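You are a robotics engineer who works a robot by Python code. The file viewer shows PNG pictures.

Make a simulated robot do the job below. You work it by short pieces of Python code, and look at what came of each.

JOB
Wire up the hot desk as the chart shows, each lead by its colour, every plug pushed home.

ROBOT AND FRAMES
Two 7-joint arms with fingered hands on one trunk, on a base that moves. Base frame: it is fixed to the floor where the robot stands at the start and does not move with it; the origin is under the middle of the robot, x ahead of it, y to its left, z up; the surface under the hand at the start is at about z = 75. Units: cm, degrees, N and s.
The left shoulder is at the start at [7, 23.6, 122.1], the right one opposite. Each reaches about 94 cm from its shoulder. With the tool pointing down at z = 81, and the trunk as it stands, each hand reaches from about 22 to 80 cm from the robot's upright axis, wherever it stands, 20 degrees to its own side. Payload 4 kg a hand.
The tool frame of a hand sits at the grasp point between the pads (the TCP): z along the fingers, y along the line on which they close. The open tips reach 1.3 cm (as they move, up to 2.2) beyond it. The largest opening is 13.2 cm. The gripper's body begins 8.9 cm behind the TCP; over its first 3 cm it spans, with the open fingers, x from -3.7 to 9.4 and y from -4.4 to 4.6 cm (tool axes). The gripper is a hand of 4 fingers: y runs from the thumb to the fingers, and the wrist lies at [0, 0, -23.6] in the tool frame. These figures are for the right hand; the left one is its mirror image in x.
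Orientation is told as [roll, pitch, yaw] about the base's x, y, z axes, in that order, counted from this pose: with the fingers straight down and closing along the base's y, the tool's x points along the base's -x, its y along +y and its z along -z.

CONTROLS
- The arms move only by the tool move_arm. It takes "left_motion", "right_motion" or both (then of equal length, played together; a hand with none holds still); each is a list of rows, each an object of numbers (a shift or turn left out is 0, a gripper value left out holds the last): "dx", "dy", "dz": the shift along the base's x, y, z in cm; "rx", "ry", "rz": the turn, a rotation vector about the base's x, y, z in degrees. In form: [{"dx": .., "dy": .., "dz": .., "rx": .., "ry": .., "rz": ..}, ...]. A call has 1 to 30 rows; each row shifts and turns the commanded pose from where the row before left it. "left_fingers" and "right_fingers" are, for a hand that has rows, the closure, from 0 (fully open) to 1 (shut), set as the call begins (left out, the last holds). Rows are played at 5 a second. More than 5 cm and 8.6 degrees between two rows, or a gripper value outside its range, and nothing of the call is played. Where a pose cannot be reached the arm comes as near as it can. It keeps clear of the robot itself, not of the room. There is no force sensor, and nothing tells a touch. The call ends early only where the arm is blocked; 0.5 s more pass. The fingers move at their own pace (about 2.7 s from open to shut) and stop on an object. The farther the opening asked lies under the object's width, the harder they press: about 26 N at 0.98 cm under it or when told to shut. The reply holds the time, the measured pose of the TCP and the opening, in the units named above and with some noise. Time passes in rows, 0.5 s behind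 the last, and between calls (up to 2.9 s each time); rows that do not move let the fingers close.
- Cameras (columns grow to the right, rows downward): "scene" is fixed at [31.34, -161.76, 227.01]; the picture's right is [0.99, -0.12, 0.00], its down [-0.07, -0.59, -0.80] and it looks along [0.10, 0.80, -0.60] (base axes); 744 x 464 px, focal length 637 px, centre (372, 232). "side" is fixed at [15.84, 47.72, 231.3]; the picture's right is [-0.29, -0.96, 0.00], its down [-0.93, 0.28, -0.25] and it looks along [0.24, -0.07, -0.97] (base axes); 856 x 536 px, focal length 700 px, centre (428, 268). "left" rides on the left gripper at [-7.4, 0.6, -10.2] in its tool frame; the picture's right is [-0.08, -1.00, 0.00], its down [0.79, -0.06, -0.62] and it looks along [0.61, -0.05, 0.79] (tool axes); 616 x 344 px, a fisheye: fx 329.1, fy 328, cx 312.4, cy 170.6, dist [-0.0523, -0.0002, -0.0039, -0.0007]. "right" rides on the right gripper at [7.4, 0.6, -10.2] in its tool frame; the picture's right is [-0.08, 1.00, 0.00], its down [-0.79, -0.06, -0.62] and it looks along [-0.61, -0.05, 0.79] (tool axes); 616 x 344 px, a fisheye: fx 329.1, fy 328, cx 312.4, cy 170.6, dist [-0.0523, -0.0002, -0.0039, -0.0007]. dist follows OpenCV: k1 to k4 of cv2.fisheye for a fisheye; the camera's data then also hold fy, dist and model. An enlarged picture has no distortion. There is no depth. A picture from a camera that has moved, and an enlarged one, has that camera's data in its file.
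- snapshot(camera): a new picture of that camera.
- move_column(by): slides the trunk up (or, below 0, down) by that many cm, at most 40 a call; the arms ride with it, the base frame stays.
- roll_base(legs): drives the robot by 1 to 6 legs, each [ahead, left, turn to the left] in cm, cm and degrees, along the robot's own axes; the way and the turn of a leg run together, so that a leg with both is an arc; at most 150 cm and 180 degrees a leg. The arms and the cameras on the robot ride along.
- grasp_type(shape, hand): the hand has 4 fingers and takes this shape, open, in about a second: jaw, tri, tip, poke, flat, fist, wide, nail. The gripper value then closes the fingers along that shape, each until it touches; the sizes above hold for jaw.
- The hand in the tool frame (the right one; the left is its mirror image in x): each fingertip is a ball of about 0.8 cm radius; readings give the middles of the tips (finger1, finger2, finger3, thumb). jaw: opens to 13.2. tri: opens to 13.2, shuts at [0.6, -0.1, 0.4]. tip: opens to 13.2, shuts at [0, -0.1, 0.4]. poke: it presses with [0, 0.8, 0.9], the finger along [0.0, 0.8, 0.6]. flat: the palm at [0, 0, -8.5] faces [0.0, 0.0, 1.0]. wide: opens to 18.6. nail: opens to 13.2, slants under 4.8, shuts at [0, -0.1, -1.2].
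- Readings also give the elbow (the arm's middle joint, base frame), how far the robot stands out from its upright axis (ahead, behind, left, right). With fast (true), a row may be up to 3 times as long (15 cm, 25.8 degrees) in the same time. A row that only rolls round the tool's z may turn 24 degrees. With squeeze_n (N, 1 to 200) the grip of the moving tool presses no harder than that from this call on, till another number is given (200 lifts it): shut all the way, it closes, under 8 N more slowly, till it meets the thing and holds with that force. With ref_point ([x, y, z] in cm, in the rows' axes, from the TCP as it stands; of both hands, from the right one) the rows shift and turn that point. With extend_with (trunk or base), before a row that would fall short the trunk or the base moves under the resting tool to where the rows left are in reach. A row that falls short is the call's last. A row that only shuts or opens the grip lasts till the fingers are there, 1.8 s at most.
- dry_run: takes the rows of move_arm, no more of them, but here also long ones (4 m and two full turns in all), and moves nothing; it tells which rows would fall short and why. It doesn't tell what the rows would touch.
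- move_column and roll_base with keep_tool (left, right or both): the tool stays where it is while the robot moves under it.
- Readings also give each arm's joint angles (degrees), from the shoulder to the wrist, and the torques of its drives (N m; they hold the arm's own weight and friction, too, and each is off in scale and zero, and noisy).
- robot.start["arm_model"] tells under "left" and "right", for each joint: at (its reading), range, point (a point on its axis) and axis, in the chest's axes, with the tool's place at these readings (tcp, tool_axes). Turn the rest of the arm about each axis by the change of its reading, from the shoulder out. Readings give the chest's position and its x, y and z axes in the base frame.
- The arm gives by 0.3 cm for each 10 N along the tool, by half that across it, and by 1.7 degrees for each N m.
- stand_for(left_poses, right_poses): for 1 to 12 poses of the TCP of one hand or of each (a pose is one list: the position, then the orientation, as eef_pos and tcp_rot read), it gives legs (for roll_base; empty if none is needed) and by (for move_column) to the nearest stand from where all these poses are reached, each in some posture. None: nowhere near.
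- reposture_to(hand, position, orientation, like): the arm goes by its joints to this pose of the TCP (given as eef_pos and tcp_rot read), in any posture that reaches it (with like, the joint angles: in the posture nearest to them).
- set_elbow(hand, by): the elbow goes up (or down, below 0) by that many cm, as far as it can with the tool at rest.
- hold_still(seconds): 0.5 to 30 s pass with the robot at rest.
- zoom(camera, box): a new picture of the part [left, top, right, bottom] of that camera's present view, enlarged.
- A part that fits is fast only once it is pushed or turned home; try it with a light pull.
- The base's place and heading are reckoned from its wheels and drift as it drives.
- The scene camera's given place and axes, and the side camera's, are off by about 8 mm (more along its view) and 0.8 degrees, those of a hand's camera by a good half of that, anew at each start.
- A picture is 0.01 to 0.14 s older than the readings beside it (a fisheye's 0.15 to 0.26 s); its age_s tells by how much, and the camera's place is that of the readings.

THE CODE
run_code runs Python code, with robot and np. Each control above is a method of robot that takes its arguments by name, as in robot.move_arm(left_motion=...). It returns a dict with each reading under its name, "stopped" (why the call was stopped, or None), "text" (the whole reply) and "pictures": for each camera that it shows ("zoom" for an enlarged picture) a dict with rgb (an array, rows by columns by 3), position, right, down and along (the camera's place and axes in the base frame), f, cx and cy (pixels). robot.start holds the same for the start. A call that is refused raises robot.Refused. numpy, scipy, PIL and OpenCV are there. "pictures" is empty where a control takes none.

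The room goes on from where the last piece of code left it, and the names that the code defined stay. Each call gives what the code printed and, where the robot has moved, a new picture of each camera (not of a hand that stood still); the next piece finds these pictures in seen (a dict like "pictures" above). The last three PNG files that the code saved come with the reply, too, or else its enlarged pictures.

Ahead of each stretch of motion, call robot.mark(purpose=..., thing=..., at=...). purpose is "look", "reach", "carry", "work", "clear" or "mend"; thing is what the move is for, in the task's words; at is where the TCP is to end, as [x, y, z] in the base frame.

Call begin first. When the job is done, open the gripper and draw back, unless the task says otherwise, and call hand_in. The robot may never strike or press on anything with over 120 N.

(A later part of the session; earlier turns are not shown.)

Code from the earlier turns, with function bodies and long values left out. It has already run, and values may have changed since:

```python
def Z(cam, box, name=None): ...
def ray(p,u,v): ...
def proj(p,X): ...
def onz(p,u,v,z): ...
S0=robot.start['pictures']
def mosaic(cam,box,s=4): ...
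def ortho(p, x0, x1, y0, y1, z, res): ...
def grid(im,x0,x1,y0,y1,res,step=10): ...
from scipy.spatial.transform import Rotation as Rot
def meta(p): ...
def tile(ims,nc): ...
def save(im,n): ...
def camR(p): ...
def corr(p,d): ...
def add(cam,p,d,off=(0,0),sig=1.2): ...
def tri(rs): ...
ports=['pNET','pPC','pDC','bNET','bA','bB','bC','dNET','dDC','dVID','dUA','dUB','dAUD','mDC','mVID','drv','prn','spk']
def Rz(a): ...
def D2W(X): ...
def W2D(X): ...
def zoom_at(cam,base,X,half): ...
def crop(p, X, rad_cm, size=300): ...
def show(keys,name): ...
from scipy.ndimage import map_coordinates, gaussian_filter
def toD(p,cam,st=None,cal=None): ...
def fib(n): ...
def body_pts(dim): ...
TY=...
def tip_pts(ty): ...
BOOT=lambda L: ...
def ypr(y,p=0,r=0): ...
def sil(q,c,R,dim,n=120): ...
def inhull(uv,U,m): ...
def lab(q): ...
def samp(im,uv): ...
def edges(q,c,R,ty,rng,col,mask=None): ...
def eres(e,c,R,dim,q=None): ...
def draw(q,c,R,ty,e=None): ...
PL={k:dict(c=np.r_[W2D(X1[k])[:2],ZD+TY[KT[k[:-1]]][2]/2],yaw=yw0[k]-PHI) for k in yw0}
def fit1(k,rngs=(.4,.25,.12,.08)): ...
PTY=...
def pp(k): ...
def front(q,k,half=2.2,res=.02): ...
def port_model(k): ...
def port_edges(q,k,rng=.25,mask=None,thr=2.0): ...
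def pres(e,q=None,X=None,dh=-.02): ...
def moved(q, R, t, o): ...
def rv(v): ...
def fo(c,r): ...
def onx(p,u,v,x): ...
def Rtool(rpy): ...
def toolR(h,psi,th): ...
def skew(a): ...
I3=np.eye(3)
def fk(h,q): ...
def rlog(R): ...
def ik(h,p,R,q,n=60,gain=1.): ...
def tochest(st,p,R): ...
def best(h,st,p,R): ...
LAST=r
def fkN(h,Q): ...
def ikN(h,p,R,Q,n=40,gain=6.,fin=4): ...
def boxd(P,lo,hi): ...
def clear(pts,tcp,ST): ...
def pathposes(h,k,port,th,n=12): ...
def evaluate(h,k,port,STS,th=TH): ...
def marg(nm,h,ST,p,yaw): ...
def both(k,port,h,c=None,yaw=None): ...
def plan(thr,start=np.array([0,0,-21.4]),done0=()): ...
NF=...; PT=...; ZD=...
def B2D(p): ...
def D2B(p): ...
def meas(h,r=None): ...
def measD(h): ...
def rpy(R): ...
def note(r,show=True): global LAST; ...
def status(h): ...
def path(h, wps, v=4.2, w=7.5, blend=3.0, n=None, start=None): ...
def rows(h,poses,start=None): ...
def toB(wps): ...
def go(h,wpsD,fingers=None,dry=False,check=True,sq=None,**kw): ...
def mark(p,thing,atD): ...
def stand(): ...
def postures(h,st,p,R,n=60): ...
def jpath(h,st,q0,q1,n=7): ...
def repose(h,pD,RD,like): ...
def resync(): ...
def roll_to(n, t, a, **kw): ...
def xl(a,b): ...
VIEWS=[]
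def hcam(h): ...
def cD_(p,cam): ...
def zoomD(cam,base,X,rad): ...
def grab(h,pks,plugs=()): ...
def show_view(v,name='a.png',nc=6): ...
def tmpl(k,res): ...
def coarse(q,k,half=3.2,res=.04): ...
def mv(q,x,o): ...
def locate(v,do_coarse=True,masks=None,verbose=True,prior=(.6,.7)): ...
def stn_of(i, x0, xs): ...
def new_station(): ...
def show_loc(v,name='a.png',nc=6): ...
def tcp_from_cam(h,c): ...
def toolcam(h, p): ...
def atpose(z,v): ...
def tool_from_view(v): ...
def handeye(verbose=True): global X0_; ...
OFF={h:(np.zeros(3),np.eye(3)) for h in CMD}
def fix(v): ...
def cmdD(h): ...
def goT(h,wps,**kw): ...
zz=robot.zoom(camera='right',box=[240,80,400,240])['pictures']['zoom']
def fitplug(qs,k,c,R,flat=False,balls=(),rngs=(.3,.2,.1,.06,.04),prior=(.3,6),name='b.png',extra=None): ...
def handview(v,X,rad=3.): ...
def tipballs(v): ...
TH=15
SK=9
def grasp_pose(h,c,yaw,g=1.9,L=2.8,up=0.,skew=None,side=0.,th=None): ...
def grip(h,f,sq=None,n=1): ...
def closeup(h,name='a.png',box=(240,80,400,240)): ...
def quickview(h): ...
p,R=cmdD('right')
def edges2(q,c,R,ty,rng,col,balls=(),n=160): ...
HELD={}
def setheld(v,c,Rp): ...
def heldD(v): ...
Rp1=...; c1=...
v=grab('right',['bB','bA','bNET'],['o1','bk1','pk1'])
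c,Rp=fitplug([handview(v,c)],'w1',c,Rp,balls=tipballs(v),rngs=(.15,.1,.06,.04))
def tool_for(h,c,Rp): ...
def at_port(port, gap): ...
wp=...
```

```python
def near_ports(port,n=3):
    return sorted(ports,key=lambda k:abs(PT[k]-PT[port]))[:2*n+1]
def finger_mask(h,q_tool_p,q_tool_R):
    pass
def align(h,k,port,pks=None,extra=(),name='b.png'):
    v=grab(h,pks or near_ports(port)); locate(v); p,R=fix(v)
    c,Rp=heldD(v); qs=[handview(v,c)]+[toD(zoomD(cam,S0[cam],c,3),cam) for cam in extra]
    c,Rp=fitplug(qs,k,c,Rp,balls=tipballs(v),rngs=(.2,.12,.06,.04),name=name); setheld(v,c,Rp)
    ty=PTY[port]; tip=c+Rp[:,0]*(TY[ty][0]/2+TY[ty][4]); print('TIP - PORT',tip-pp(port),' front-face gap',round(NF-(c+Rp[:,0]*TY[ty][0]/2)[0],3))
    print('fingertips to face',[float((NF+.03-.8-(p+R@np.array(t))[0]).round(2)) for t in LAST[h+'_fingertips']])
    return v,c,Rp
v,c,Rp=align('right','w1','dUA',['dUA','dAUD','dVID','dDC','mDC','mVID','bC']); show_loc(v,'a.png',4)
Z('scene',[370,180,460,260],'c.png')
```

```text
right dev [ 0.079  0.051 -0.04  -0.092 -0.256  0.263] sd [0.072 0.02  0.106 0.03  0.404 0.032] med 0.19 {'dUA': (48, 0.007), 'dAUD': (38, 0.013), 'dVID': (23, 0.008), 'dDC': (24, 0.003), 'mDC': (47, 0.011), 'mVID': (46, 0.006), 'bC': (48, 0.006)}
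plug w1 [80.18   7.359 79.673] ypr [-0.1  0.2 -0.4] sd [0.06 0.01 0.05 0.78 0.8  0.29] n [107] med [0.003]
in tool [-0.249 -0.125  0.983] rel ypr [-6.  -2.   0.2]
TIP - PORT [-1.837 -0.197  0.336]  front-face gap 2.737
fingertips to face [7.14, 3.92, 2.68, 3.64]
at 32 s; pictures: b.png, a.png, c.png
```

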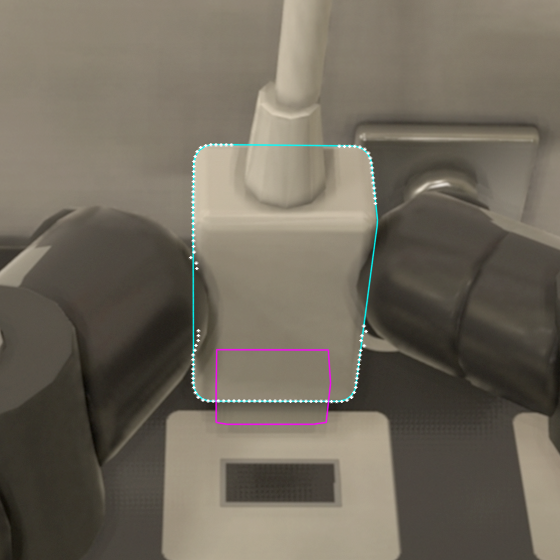

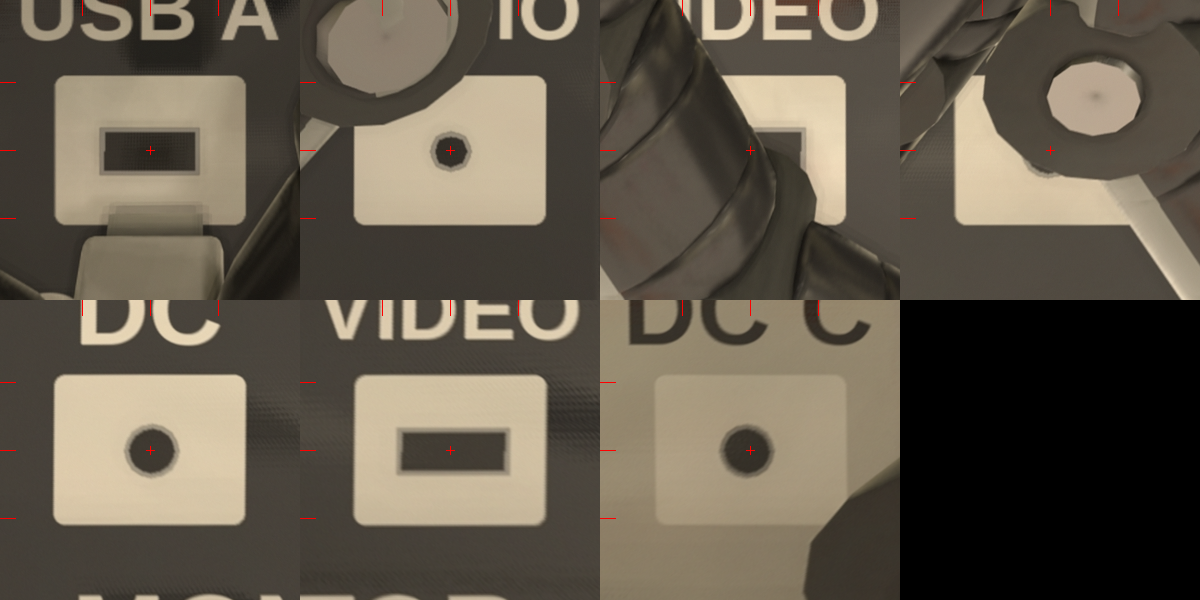

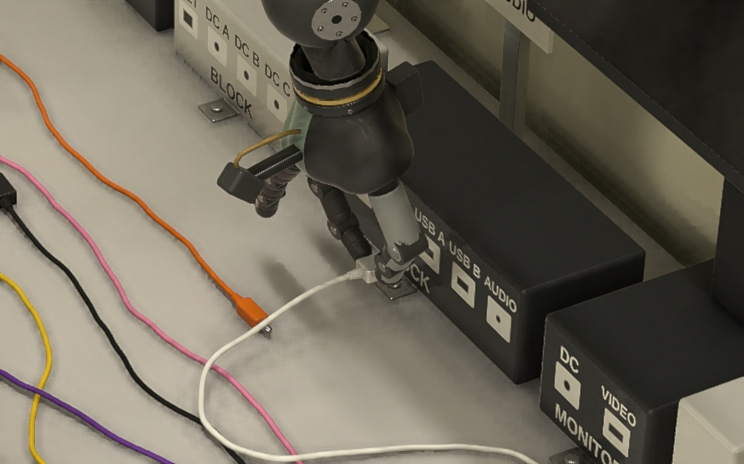

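```python
VIEWS.append(v)
def tool_tip(h,port,gap,yaw=0,pitch=0,d=(0,0)):
    ty=PTY[port]; Rp=ypr(yaw,pitch); tip=pp(port)+[-gap,d[0],d[1]]
    return tool_for(h,tip-Rp[:,0]*(TY[ty][0]/2+TY[ty][4]),Rp)
mark('work','white lead',tool_tip('right','dUA',-.9,2)[0])
r=goT('right',[tool_tip('right','dUA',.8,2),tool_tip('right','dUA',.15,2)],n=4,blend=.3)
v,c,Rp=align('right','w1','dUA',['dUA','dAUD','dVID','mDC','mVID','bC'])
print(LAST['right_joint torques'])
```

```text
right t 33.0 D [81.288  7.468 80.434] meas-cmd(D) [-0.057  0.131  0.14 ] [-0.1  -0.19 -0.15] w 1.62 q [66.3, 36.8, -111.8, 95.2, -49.3, -33.4, 64.9] chest z 139.56
right dev [ 0.012  0.054 -0.178 -0.188 -0.138  0.313] sd [0.07  0.021 0.093 0.032 0.407 0.032] med 0.16 {'dUA': (26, 0.006), 'dAUD': (45, 0.012), 'dVID': (12, 0.006), 'mDC': (46, 0.007), 'mVID': (42, 0.008), 'bC': (48, 0.005)}
plug w1 [81.881  7.591 79.36 ] ypr [ 1.9 -2.  -0. ] sd [0.06 0.01 0.05 0.8  0.87 0.31] n [106] med [0.002]
in tool [-0.273 -0.128  0.973] rel ypr [-6.2 -4.4  0.4]
TIP - PORT [-0.139  0.113  0.113]  front-face gap 1.038
fingertips to face [5.78, 2.3, 1.34, 1.89]
[17.84, 2.19, 6.38, 1.4, 0.24, -0.39, -0.15]
at 33 s; pictures: scene, right, side, b.png
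```

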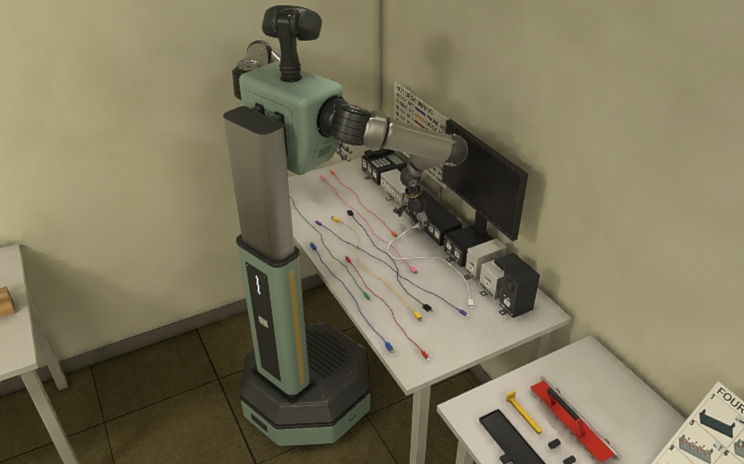

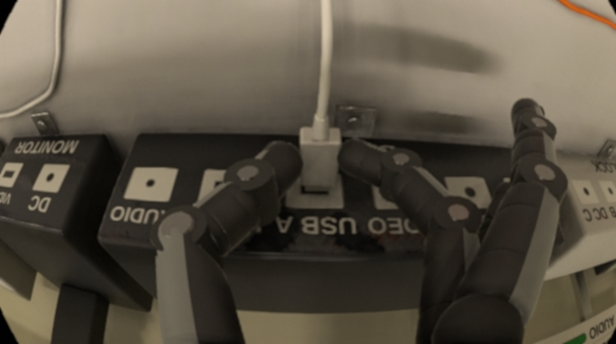

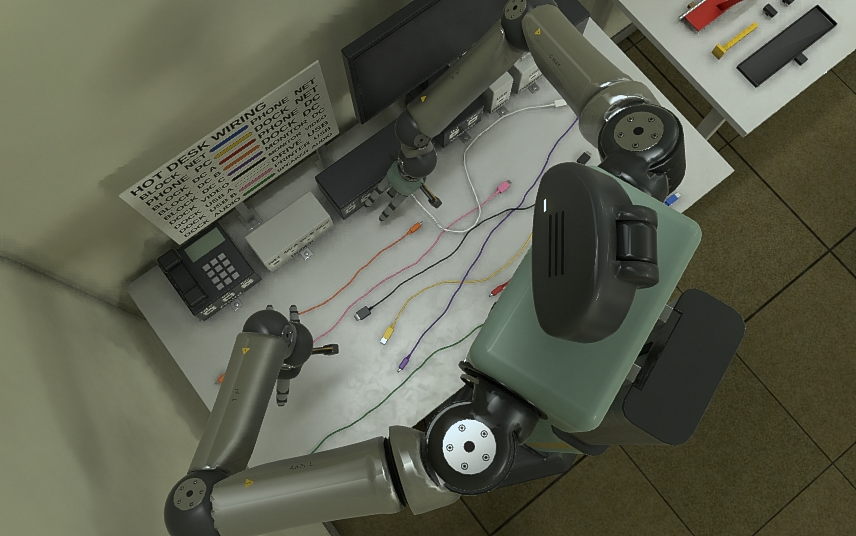

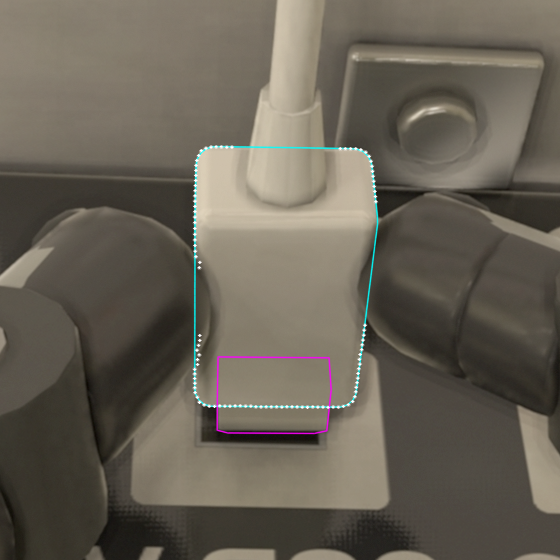

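```python
VIEWS.append(v)
p,R=cmdD('right'); p1=p+[0,-.11,-.12]
r=goT('right',[(p1,R),(p1+[.14+.9+.15,0,0],R)],n=6,blend=0)
print(LAST['right_fingertips'],LAST['right_joint torques'])
def check(h,k,port,pks=None,extra=(),name='b.png'):
    keep=OFF[h]; o=align(h,k,port,pks,extra,name); print('pushed back by',OFF[h][0]-keep[0]); OFF[h]=keep; return o
v,c,Rp=check('right','w1','dUA',['dUA','dAUD','dVID','mDC','mVID','bC'])
```

```text
right t 34.7 D [82.24   7.517 80.304] meas-cmd(D) [-0.296  0.29   0.13 ] [-0.11 -0.09 -0.15] w 1.45 q [66.7, 36.4, -112.3, 93.2, -48.4, -31.8, 63.7] chest z 139.74
[[2.29, 8.56, -0.01], [0.01, 1.35, 0.42], [-2.31, 9.0, -0.19], [-0.02, -1.71, 0.29]] [19.59, 3.26, 6.68, -0.47, 0.55, -1.12, -0.15]
right dev [ 0.06   0.135 -0.129 -0.075 -0.177  0.288] sd [0.069 0.025 0.086 0.037 0.405 0.036] med 0.17 {'dUA': (26, 0.018), 'dAUD': (42, 0.007), 'dVID': (12, 0.019), 'mDC': (48, 0.011), 'mVID': (30, 0.006), 'bC': (48, 0.005)}
plug w1 [82.892  7.38  79.214] ypr [-0.2  4.1  0.9] sd [0.13 0.02 0.13 1.67 1.74 0.83] n [82] med [0.011]
in tool [-0.215 -0.22   0.989] rel ypr [-8.3  1.8  1.5]
TIP - PORT [ 0.869 -0.184 -0.28 ]  front-face gap 0.029
fingertips to face [4.52, 1.21, 0.18, 0.78]
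pushed back by [-0.139 -0.003  0.003]
at 35 s; pictures: scene, right, side, b.png
```

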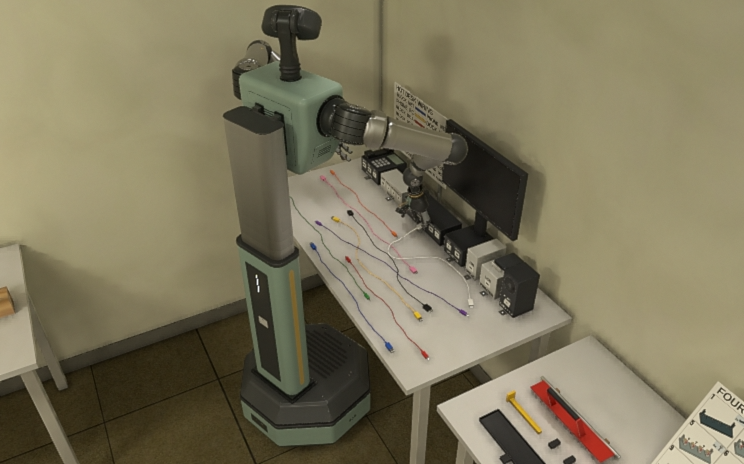

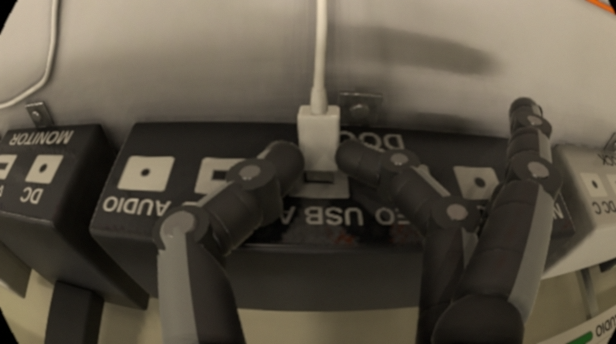

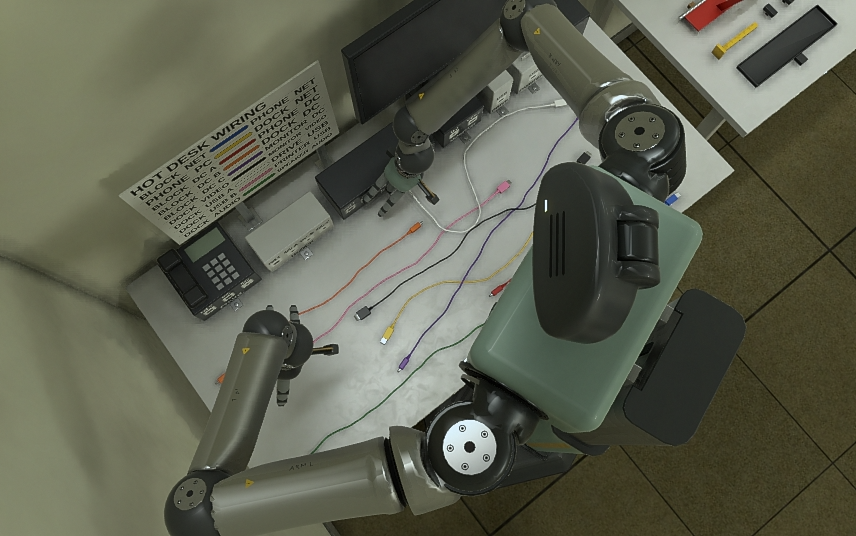

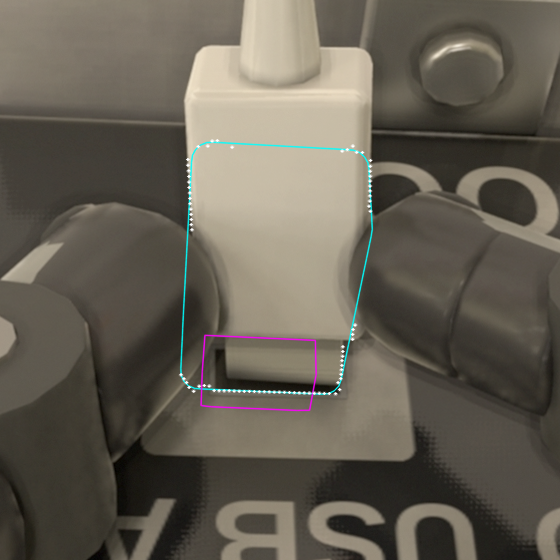

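```python
best_=None
for pit in(-15,-25,-35):
    Rp=ypr(0,pit); c=pp('dUA')+[.05,0,0]-Rp[:,0]*2.3
    c,Rp=fitplug([handview(v,c,3.5)],'w1',c,Rp,balls=tipballs(v),rngs=(.4,.3,.2,.12,.06,.04),name='b.png' if pit==-25 else None,prior=(.5,15))
    print('tip',c+Rp[:,0]*2.3-pp('dUA'),[(Rp.T@(b-c)).round(2) for b,_ in tipballs(v)])
Z('scene',[400,205,440,240],'c.png'); Z('side',[375,170,435,215],'a.png')
```

```text
plug w1 [82.053  7.441 78.944] ypr [  5.1 -12.7   5.3] sd [0.07 0.01 0.08 1.32 1.98 0.59] n [98] med [0.002]
tip [-0.026  0.088  0.12 ] [array([0.56, 1.47, 0.53]), array([ 0.75, -1.58,  0.74])]
plug w1 [82.097  7.4   78.857] ypr [  2.6 -41.8  -5.1] sd [0.08 0.01 0.07 1.44 4.97 1.48] n [74] med [0.004]
tip [-0.503 -0.076  1.06 ] [array([0.8 , 1.43, 0.57]), array([ 1.02, -1.58,  0.05])]
plug w1 [82.166  7.407 78.779] ypr [  2.1 -43.6  -5.9] sd [0.05 0.01 0.05 1.47 3.46 1.3 ] n [94] med [0.006]
tip [-0.482 -0.084  1.035] [array([0.8 , 1.41, 0.68]), array([ 1.04, -1.59,  0.1 ])]
at 35 s; pictures: b.png, c.png, a.png
```

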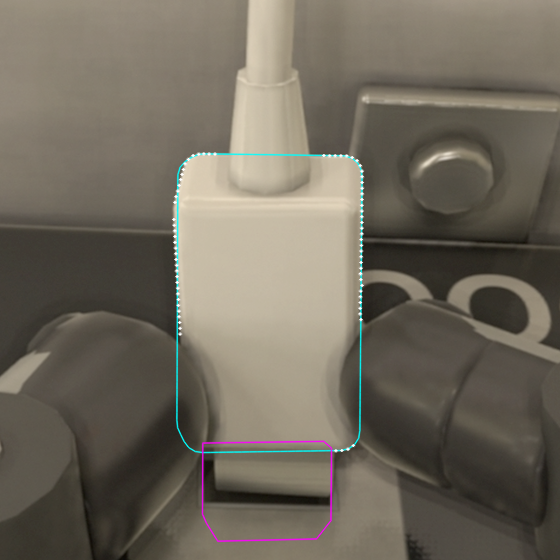

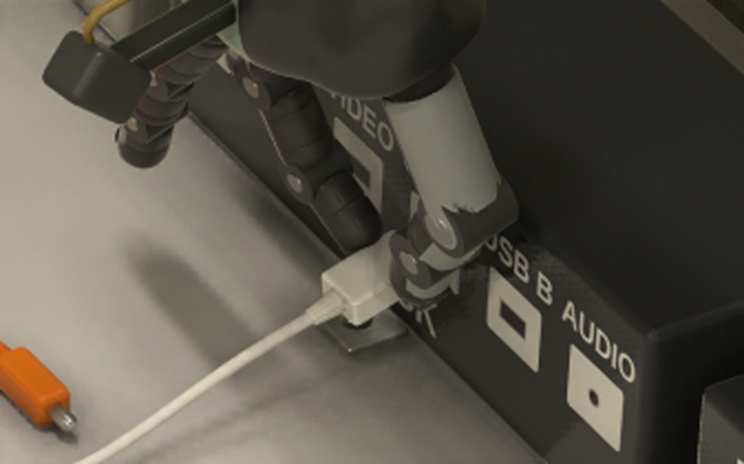

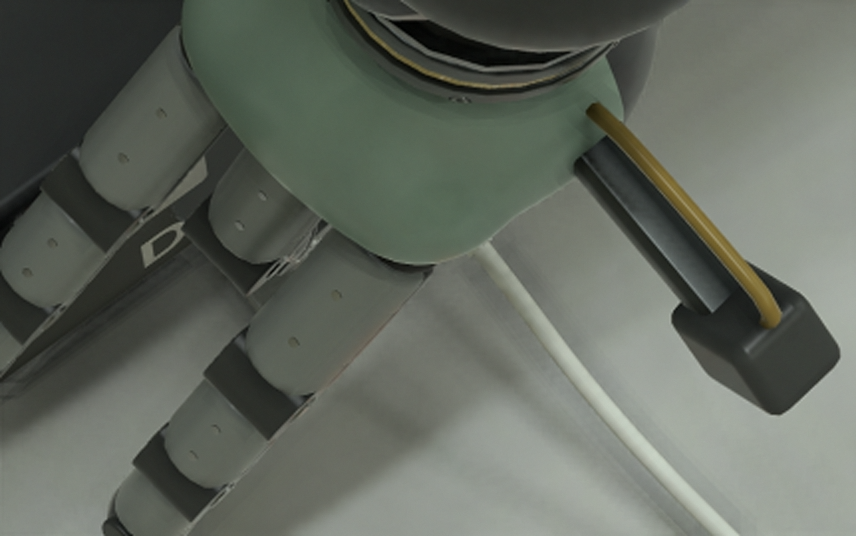

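```python
p,R=cmdD('right'); print(p)
pS=np.array([78.9,5.5,ZD+1.15+.45]); RS=toolR('right',9,10)
mark('mend','white lead',pS)
r=goT('right',[(p+[-2,-.3,-.2],R),(pS+[0,0,1],RS),(pS,RS)],n=7,blend=.8)
closeup('right',box=(230,60,410,240)); print(LAST['right_fingertips'],LAST['right_joint torques'])
```

```text
[82.577  7.544 80.129]
right t 36.6 D [78.811  5.52  76.884] meas-cmd(D) [-0.047  0.337  0.097] [ 0.13 -0.4  -0.24] w 0.01 q [63.1, 37.6, -115.3, 93.5, -42.6, -32.2, 60.7] chest z 139.83
[[2.27, 9.67, -0.77], [-0.02, 0.54, 0.53], [-2.3, 9.63, -0.78], [-0.01, -0.84, 0.4]] [14.61, 2.18, 4.49, 2.04, 0.08, 0.14, -0.12]
at 37 s; pictures: scene, right, side, a.png
```

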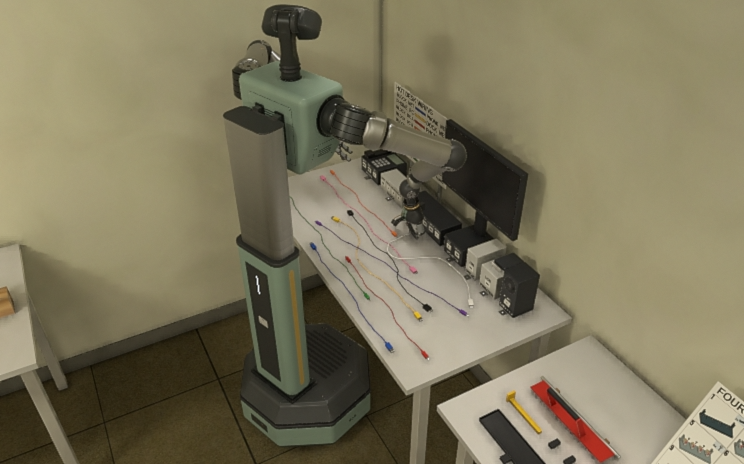

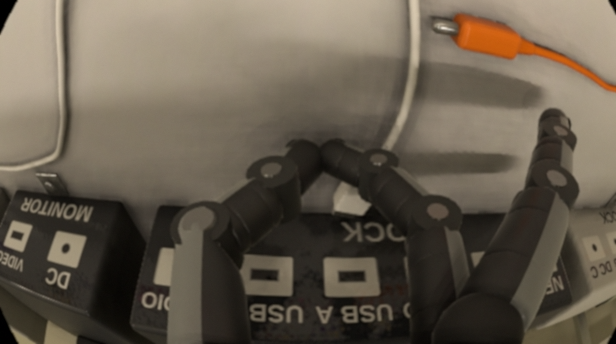

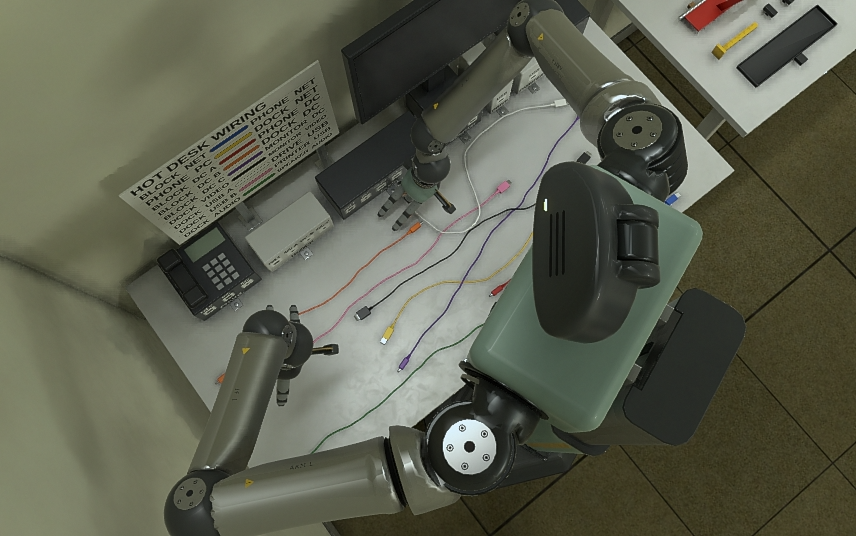

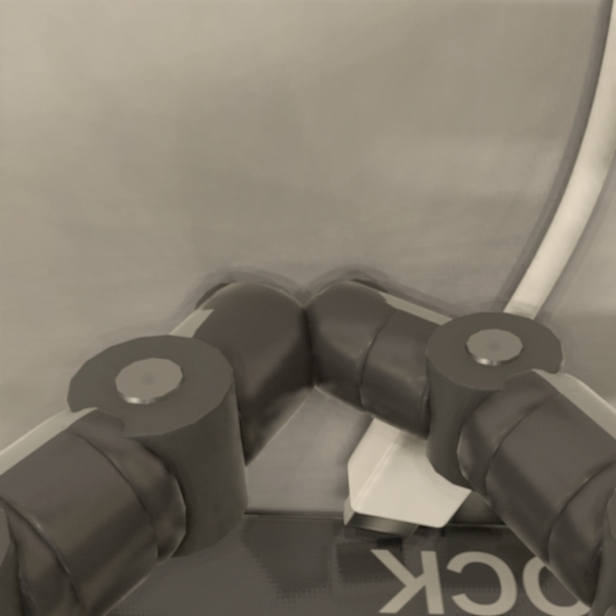

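```python
p,R=cmdD('right')
mark('mend','white lead',p+[-.5,1.5,4])
r=goT('right',[(p+[-.3,0,2],R),(p+[-.5,1.5,4],toolR('right',6,8))],n=4,blend=.8,fingers=.78,sq=200)
closeup('right',box=(230,40,430,240)); print(LAST['right_fingertips'])
v=grab('right',['dUB','dUA','dAUD','dVID','mDC','mVID','bC'],['o2']); locate(v); fix(v)
bb=atpose(v['base'],v)
Z('scene',[395,205,445,245],'c.png')
```

```text
right t 37.9 D [78.183  6.742 80.815] meas-cmd(D) [-0.175  0.059  0.027] [-0.02  0.06 -0.37] w 2.93 q [66.0, 37.8, -111.0, 98.1, -52.8, -30.7, 69.8] chest z 139.82
[[2.31, 10.2, -1.19], [0.05, 2.23, 0.56], [-2.31, 9.69, -0.76], [0.02, -2.43, 0.27]]
right dev [ 0.109  0.191 -0.195 -0.133 -0.362  0.289] sd [0.061 0.019 0.084 0.031 0.312 0.031] med 0.11 {'dUB': (23, 0.015), 'dUA': (48, 0.005), 'dAUD': (11, 0.005), 'dVID': (48, 0.005), 'mDC': (47, 0.01), 'mVID': (46, 0.007), 'bC': (45, 0.005)}
at 38 s; pictures: scene, right, side, a.png, c.png
```

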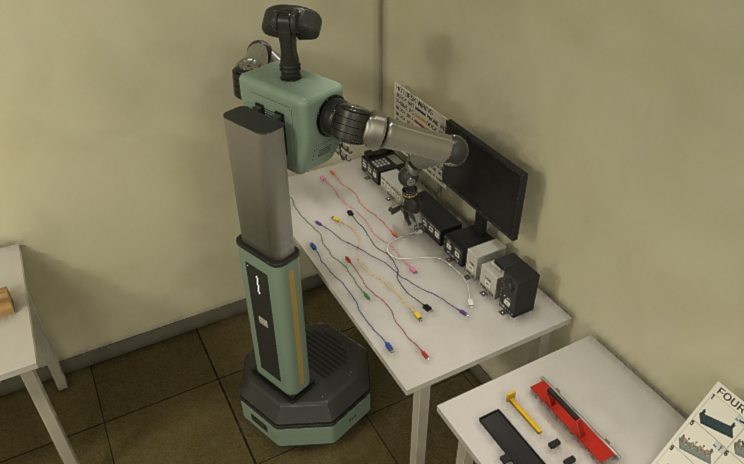

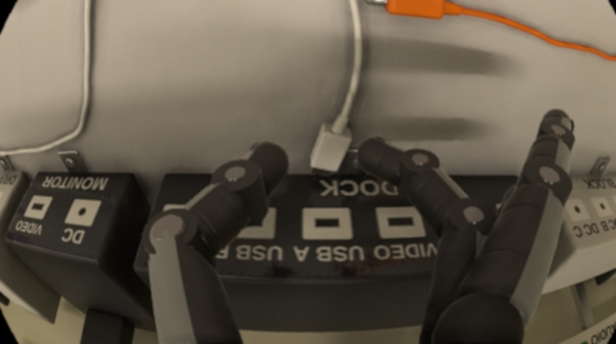

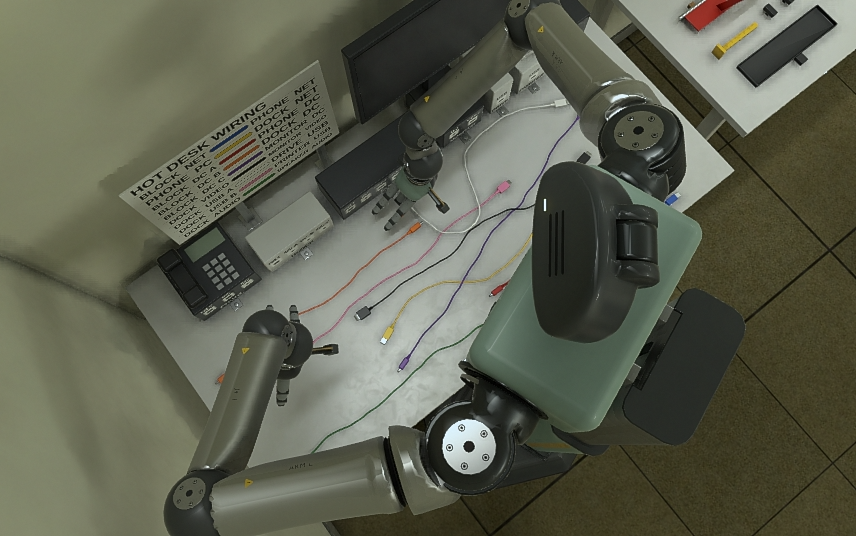

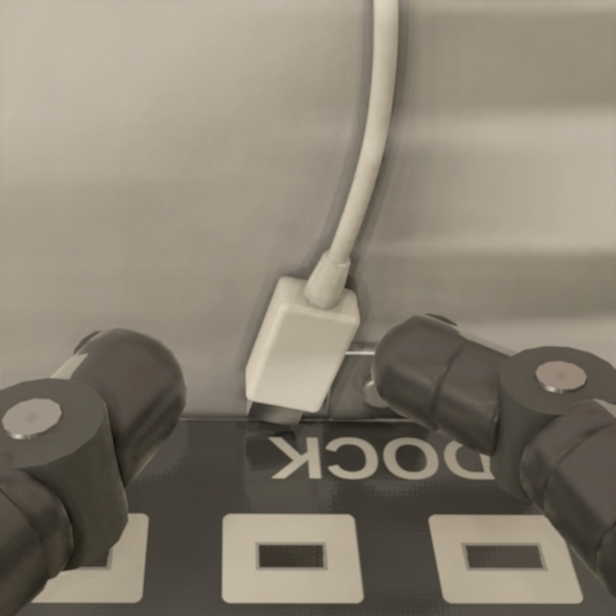

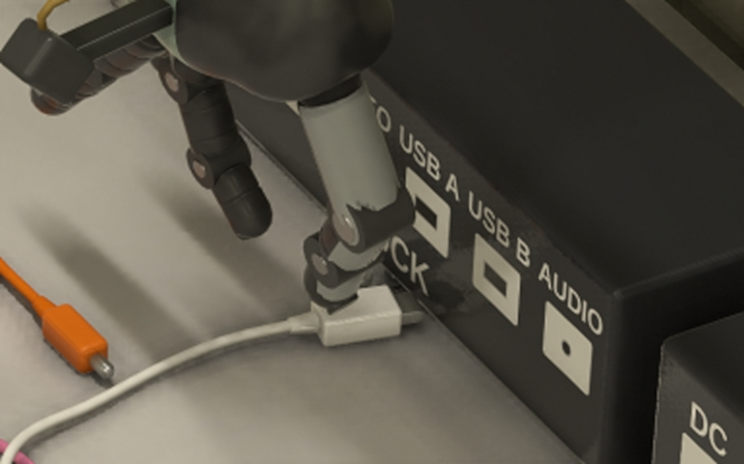

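```python
c0=onz(atpose(zz if False else robot.zoom(camera='right',box=[230,40,430,240])['pictures']['zoom'],v),302,350,ZD+.7); c0[2]=ZD+.555
c,Rp=fitplug([handview(v,c0),toD(zoomD('scene',S0['scene'],c0,3),'scene')],'w1',c0,ypr(-17),flat=True,balls=tipballs(v))
PL['w1']=dict(c=c.copy(),yaw=Rot.from_matrix(Rp).as_euler('ZYX',degrees=True)[0])
r=note(robot.grasp_type(shape='nail',hand='right')); print(LAST['right_fingertips'],LAST['right_grip_width'])
r=grip('right',.8,n=3)
closeup('right',box=(140,60,500,300))
Z('scene',[395,195,445,235],'c.png')
```

```text
plug w1 [81.727  7.764 75.756] ypr [-14.4  -0.   -0. ] sd [0.02 0.   0.02 0.03 0.03 0.29] n [141, 127] med [0.005, 0.015]
[[2.31, 10.2, -1.19], [0.07, 7.34, 0.57], [-2.34, 9.95, -0.99], [-0.05, -7.29, 0.47]] 13.17
right t 41.7 D [78.21   6.753 80.805] meas-cmd(D) [-0.149  0.07   0.017] [-0.02  0.06 -0.27] w 2.68 q [66.0, 37.8, -111.0, 98.0, -52.8, -30.7, 69.7] chest z 139.82
[[2.33, 10.27, -1.27], [-0.03, 2.07, -1.1], [-2.37, 9.95, -0.96], [0.07, -2.29, -1.27]] [16.64, 2.18, 5.96, 1.77, 0.14, -0.17, -0.14]
at 42 s; pictures: scene, side, b.png, a.png, c.png
```

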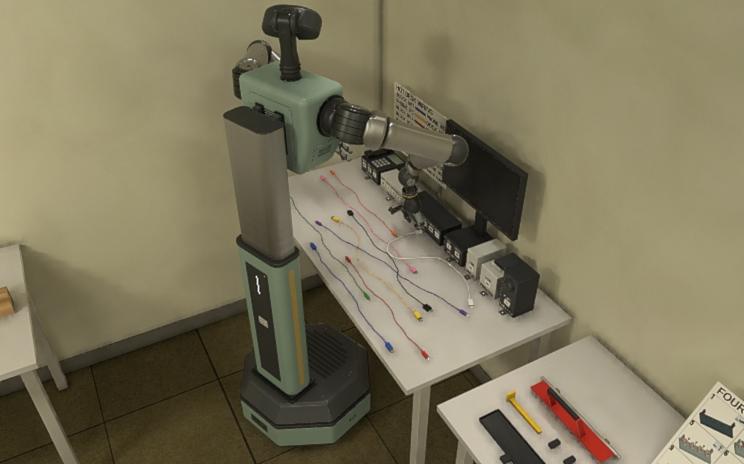

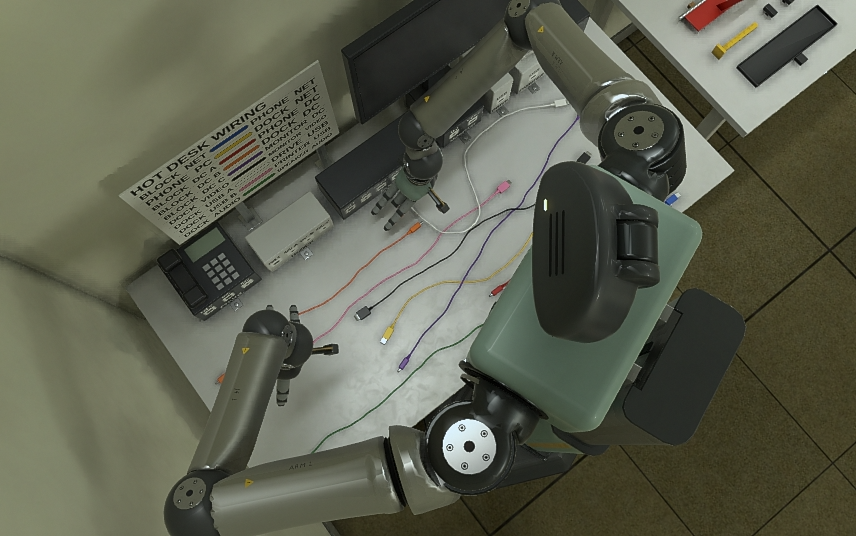

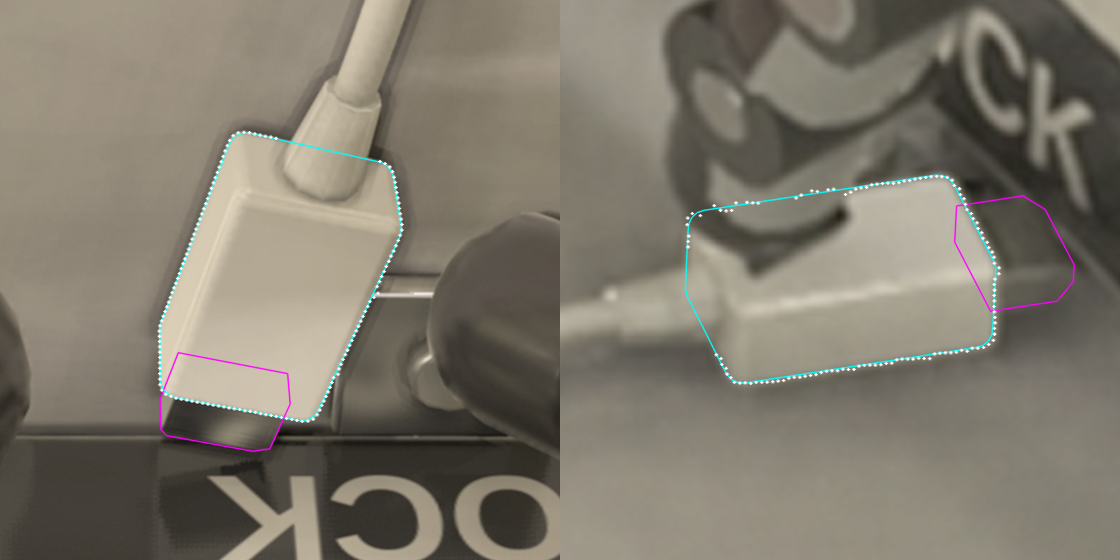

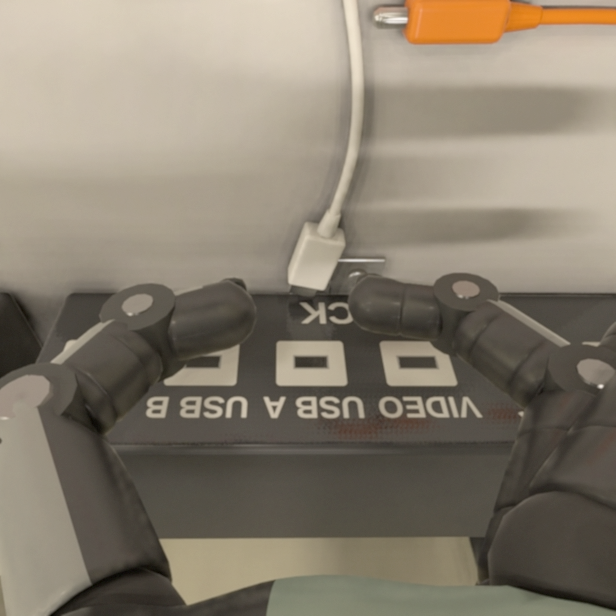

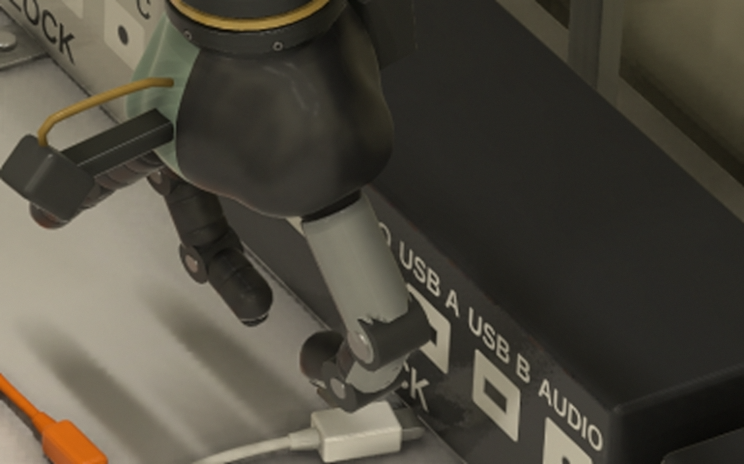

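```python
r=note(robot.grasp_type(shape='tip',hand='right'))
TH=5; ROLL=2.
def grasp_pose(h,c,yaw,g=1.9,L=2.8,up=0.,skew=None,side=0.,th=None,roll=None):
    th=TH if th is None else th; skew=SK if skew is None else skew; roll=ROLL if roll is None else roll; s=1 if h=='right' else -1
    R=Rz(yaw+s*skew)@rv([s*roll,0,0])@toolR(h,0,th); u=Rz(yaw)[:,0]
    pin=np.r_[c[:2],ZD+.88+up]+u*(L/2-g)+Rz(yaw)[:,1]*side
    return pin-R@np.array([0,-.1,.45]),R
c=PL['w1']['c']; pG,RG=grasp_pose('right',c,PL['w1']['yaw'],g=1.9,skew=15,up=.3); print(pG)
mark('mend','white lead',pG-[0,0,.3])
r=grip('right',.78,n=3)
r=goT('right',[(pG+[-.1,0,2],RG),(pG,RG)],n=6,blend=1)
v=grab('right',['dUB','dUA','dAUD','dVID','mDC','mVID','bC']); locate(v); p,R=fix(v); print(p-pG,np.degrees(rlog(R@RG.T)))
for t in LAST['right_fingertips']: print((p+R@np.array(t))-[0,0,ZD])
closeup('right'); print(LAST['right_joint torques'])
```

```text
[81.202  7.972 76.773]
right t 45.4 D [78.21   6.753 80.805] meas-cmd(D) [-0.149  0.07   0.017] [-0.12  0.05 -0.39] w 2.89 q [66.0, 37.8, -111.0, 98.0, -52.8, -30.7, 69.7] chest z 139.82
[[2.33, 10.16, -1.21], [0.02, 2.21, 0.52], [-2.28, 10.26, -1.28], [0.08, -2.43, 0.23]] [16.52, 2.28, 5.98, 2.06, 0.14, -0.16, -0.18]
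right t 47.1 D [81.214  7.868 76.934] meas-cmd(D) [ 0.058  0.171 -0.021] [-0.32 -0.21 -0.11] w 2.88 q [63.4, 33.6, -110.6, 84.7, -48.3, -22.6, 67.1] chest z 139.67
right dev [ 0.073  0.199 -0.004 -0.093  0.055  0.229] sd [0.06  0.018 0.092 0.036 0.432 0.036] med 0.18 {'dUB': (26, 0.019), 'dUA': (48, 0.005), 'dAUD': (33, 0.012), 'dVID': (40, 0.007), 'mDC': (47, 0.009), 'mVID': (46, 0.006), 'bC': (22, 0.006)}
[ 0.017 -0.013  0.161] [-0.229  0.005  0.22 ]
[78.642 18.046  3.108]
[81.211 10.184  1.341]
[83.227 18.199  3.582]
[81.195  5.537  1.481]
[16.89, 2.07, 5.3, 1.55, 0.1, -0.02, -0.12]
at 47 s; pictures: scene, right, side, a.png
```

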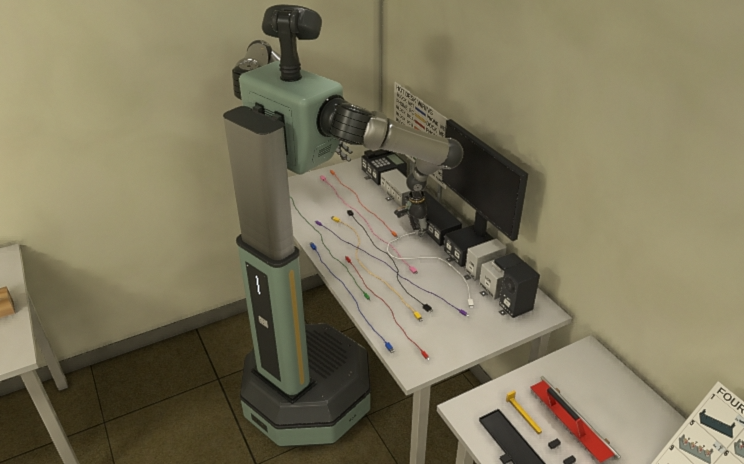

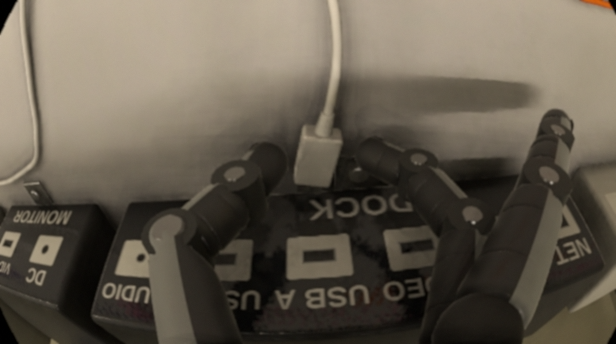

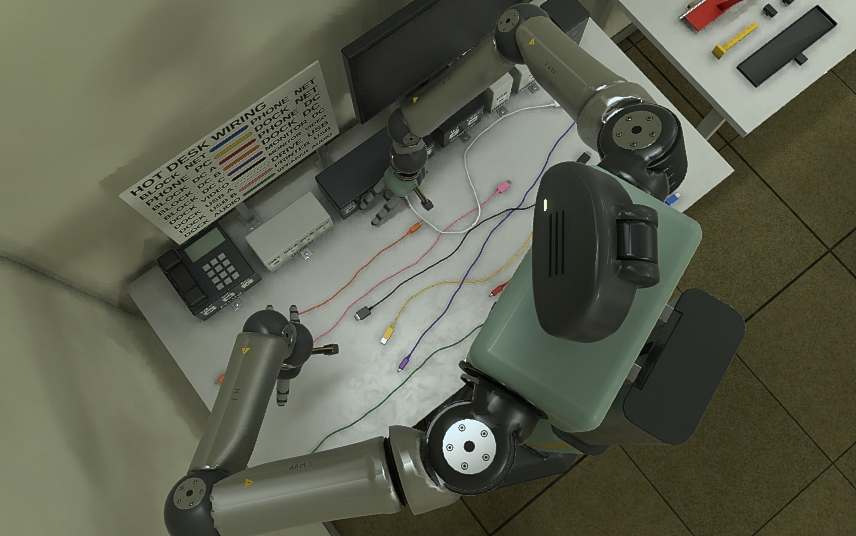

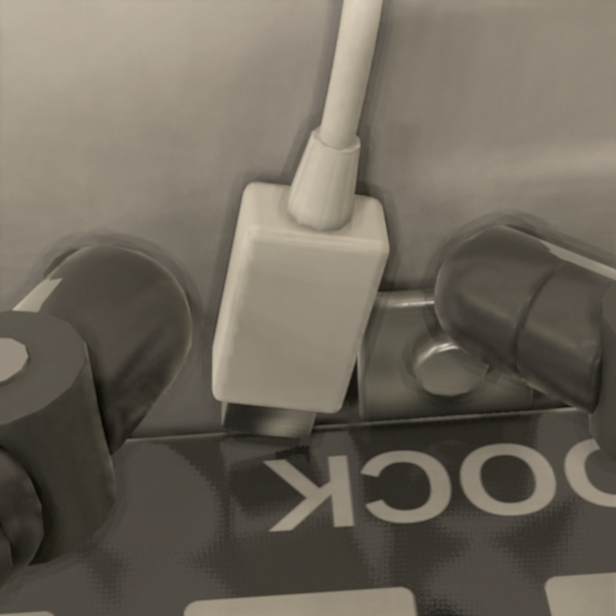

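```python
p,R=cmdD('right')
r=goT('right',[(p+[0,0,-.6],RG)],n=2); print(LAST['right_joint torques'])
r=grip('right',1.0,7,n=1)
r=note(robot.hold_still(seconds=0.6)); status('right'); print(LAST['right_fingertips'],LAST['right_joint torques'])
v=grab('right',['dUB','dUA','dAUD','dVID','mDC','mVID','bC']); locate(v,prior=(.3,.1)); p,R=tool_from_view(v)
for t in LAST['right_fingertips']: print((p+R@np.array(t))-[0,0,ZD])
c,Rp=fitplug([handview(v,c)],'w1',PL['w1']['c'],ypr(-10),balls=tipballs(v)); setheld(v,c,Rp)
print([(Rp.T@(b-c)).round(2) for b,_ in tipballs(v)])
```

```text
right t 47.9 D [81.231  7.699 76.934] meas-cmd(D) [0.075 0.002 0.579] [-0.55 -0.11 -0.38] w 2.97 q [63.0, 33.3, -110.4, 83.8, -48.3, -22.3, 67.1] chest z 139.68
[13.66, 0.47, 4.19, 1.04, 0.84, 0.52, -0.07]
right t 49.6 D [81.222  7.703 76.934] meas-cmd(D) [0.066 0.005 0.579] [-0.55 -0.11 -0.28] w 1.49 q [63.1, 33.3, -110.4, 83.8, -48.4, -22.3, 67.1] chest z 139.66
[[2.27, 9.15, -0.31], [0.08, 1.07, 0.51], [-2.29, 9.35, -0.49], [0.06, -2.04, 0.35]] [13.62, 0.81, 4.55, 1.73, 1.22, 0.44, -0.09]
right t 50.2 D [81.207  7.72  76.934] meas-cmd(D) [0.051 0.022 0.579] [-0.45 -0.11 -0.18] w 1.49 q [63.1, 33.3, -110.4, 83.8, -48.3, -22.4, 67.0] chest z 139.66
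[[2.33, 8.43, 0.16], [0.08, 1.07, 0.51], [-2.22, 8.33, 0.11], [0.06, -2.04, 0.35]] [13.96, 1.02, 4.54, 1.42, 1.06, 0.44, -0.03]
right dev [ 0.132  0.276 -0.072 -0.115 -0.087  0.298] sd [0.052 0.018 0.079 0.037 0.374 0.036] med 0.2 {'dUB': (24, 0.014), 'dUA': (48, 0.007), 'dAUD': (35, 0.009), 'dVID': (25, 0.008), 'mDC': (46, 0.008), 'mVID': (46, 0.006), 'bC': (11, 0.002)}
[78.942 16.367  1.435]
[81.283  9.037  1.056]
[83.471 16.296  1.872]
[81.318  5.923  1.122]
plug w1 [81.684  7.575 75.84 ] ypr [-8.3  0.8 -0.5] sd [0.06 0.   0.07 1.23 1.19 0.41] n [95] med [0.002]
in tool [-0.279 -0.405  0.854] rel ypr [-8.9  0.4 -2.2]
[array([-0.61,  1.38,  0.36]), array([-0.11, -1.68,  0.23])]
at 50 s; pictures: scene, right, side, b.png
```

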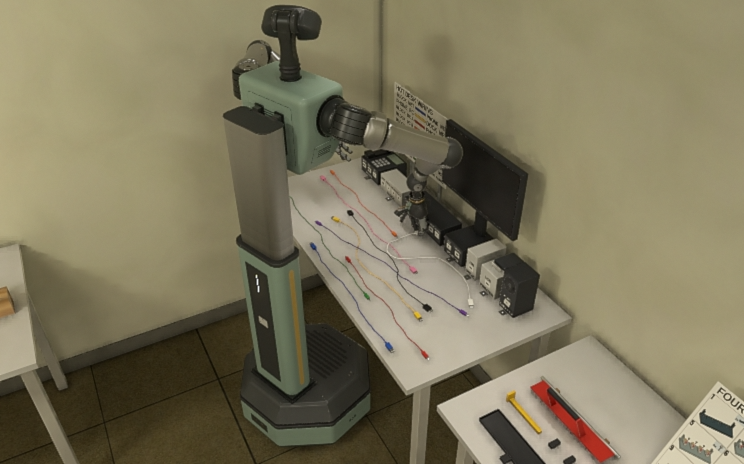

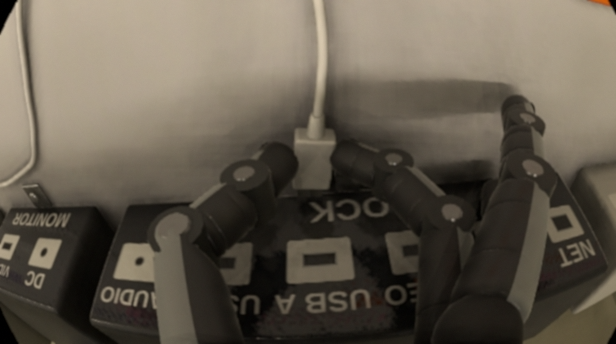

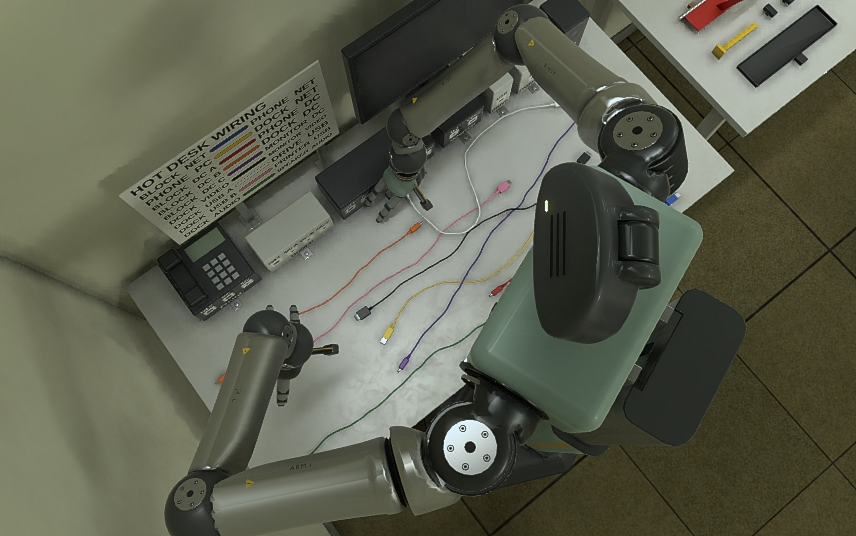

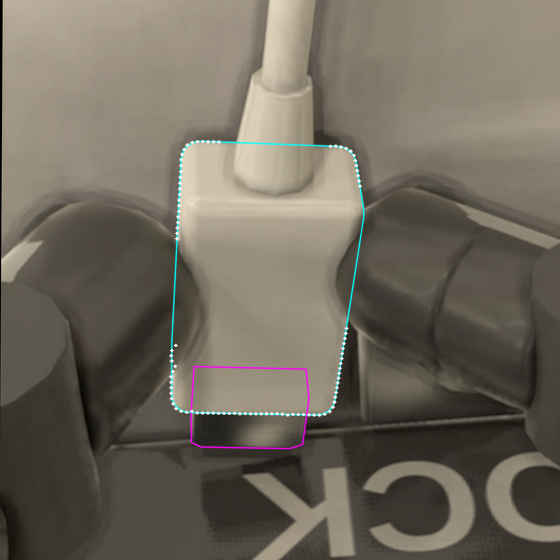

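```python
mark('carry','white lead',tool_tip('right','dUA',-.9,1.5)[0])
pT,RT=tool_tip('right','dUA',.5,1.5); p,R=cmdD('right')
r=goT('right',[(p+[-.5,0,1.2],rv([0,0,4])@R),(pT+[-.6,0,0],RT),(pT,RT)],n=7,blend=.6)
print(LAST['right_fingertips'])
v,c,Rp=align('right','w1','dUA',['dUA','dAUD','dVID','mDC','mVID','bC'])
print([(Rp.T@(b-c)).round(2) for b,_ in tipballs(v)])
```

```text
right t 51.9 D [81.028  7.728 80.254] meas-cmd(D) [-0.002  0.193  0.068] [-0.06  0.22 -0.26] w 1.46 q [67.1, 37.0, -111.0, 91.3, -49.9, -22.5, 60.4] chest z 139.68
[[2.32, 8.02, 0.28], [0.08, 1.07, 0.51], [-2.35, 7.66, 0.41], [0.0, -1.92, 0.38]]
right dev [-0.132  0.206 -0.174  0.002 -0.172  0.303] sd [0.073 0.02  0.082 0.038 0.381 0.032] med 0.19 {'dUA': (45, 0.007), 'dAUD': (44, 0.011), 'dVID': (23, 0.007), 'mDC': (46, 0.009), 'mVID': (22, 0.009), 'bC': (48, 0.005)}
plug w1 [81.305  7.571 79.253] ypr [ 1.5 -0.1  0.7] sd [0.06 0.01 0.08 1.31 1.36 0.52] n [87] med [0.003]
in tool [-0.26  -0.389  0.828] rel ypr [-8.7  0.  -1.7]
TIP - PORT [-0.713  0.078 -0.071]  front-face gap 1.613
fingertips to face [6.31, 2.86, 1.65, 2.26]
[array([-0.58,  1.38,  0.33]), array([-0.05, -1.56,  0.2 ])]
at 52 s; pictures: scene, right, side, b.png
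```

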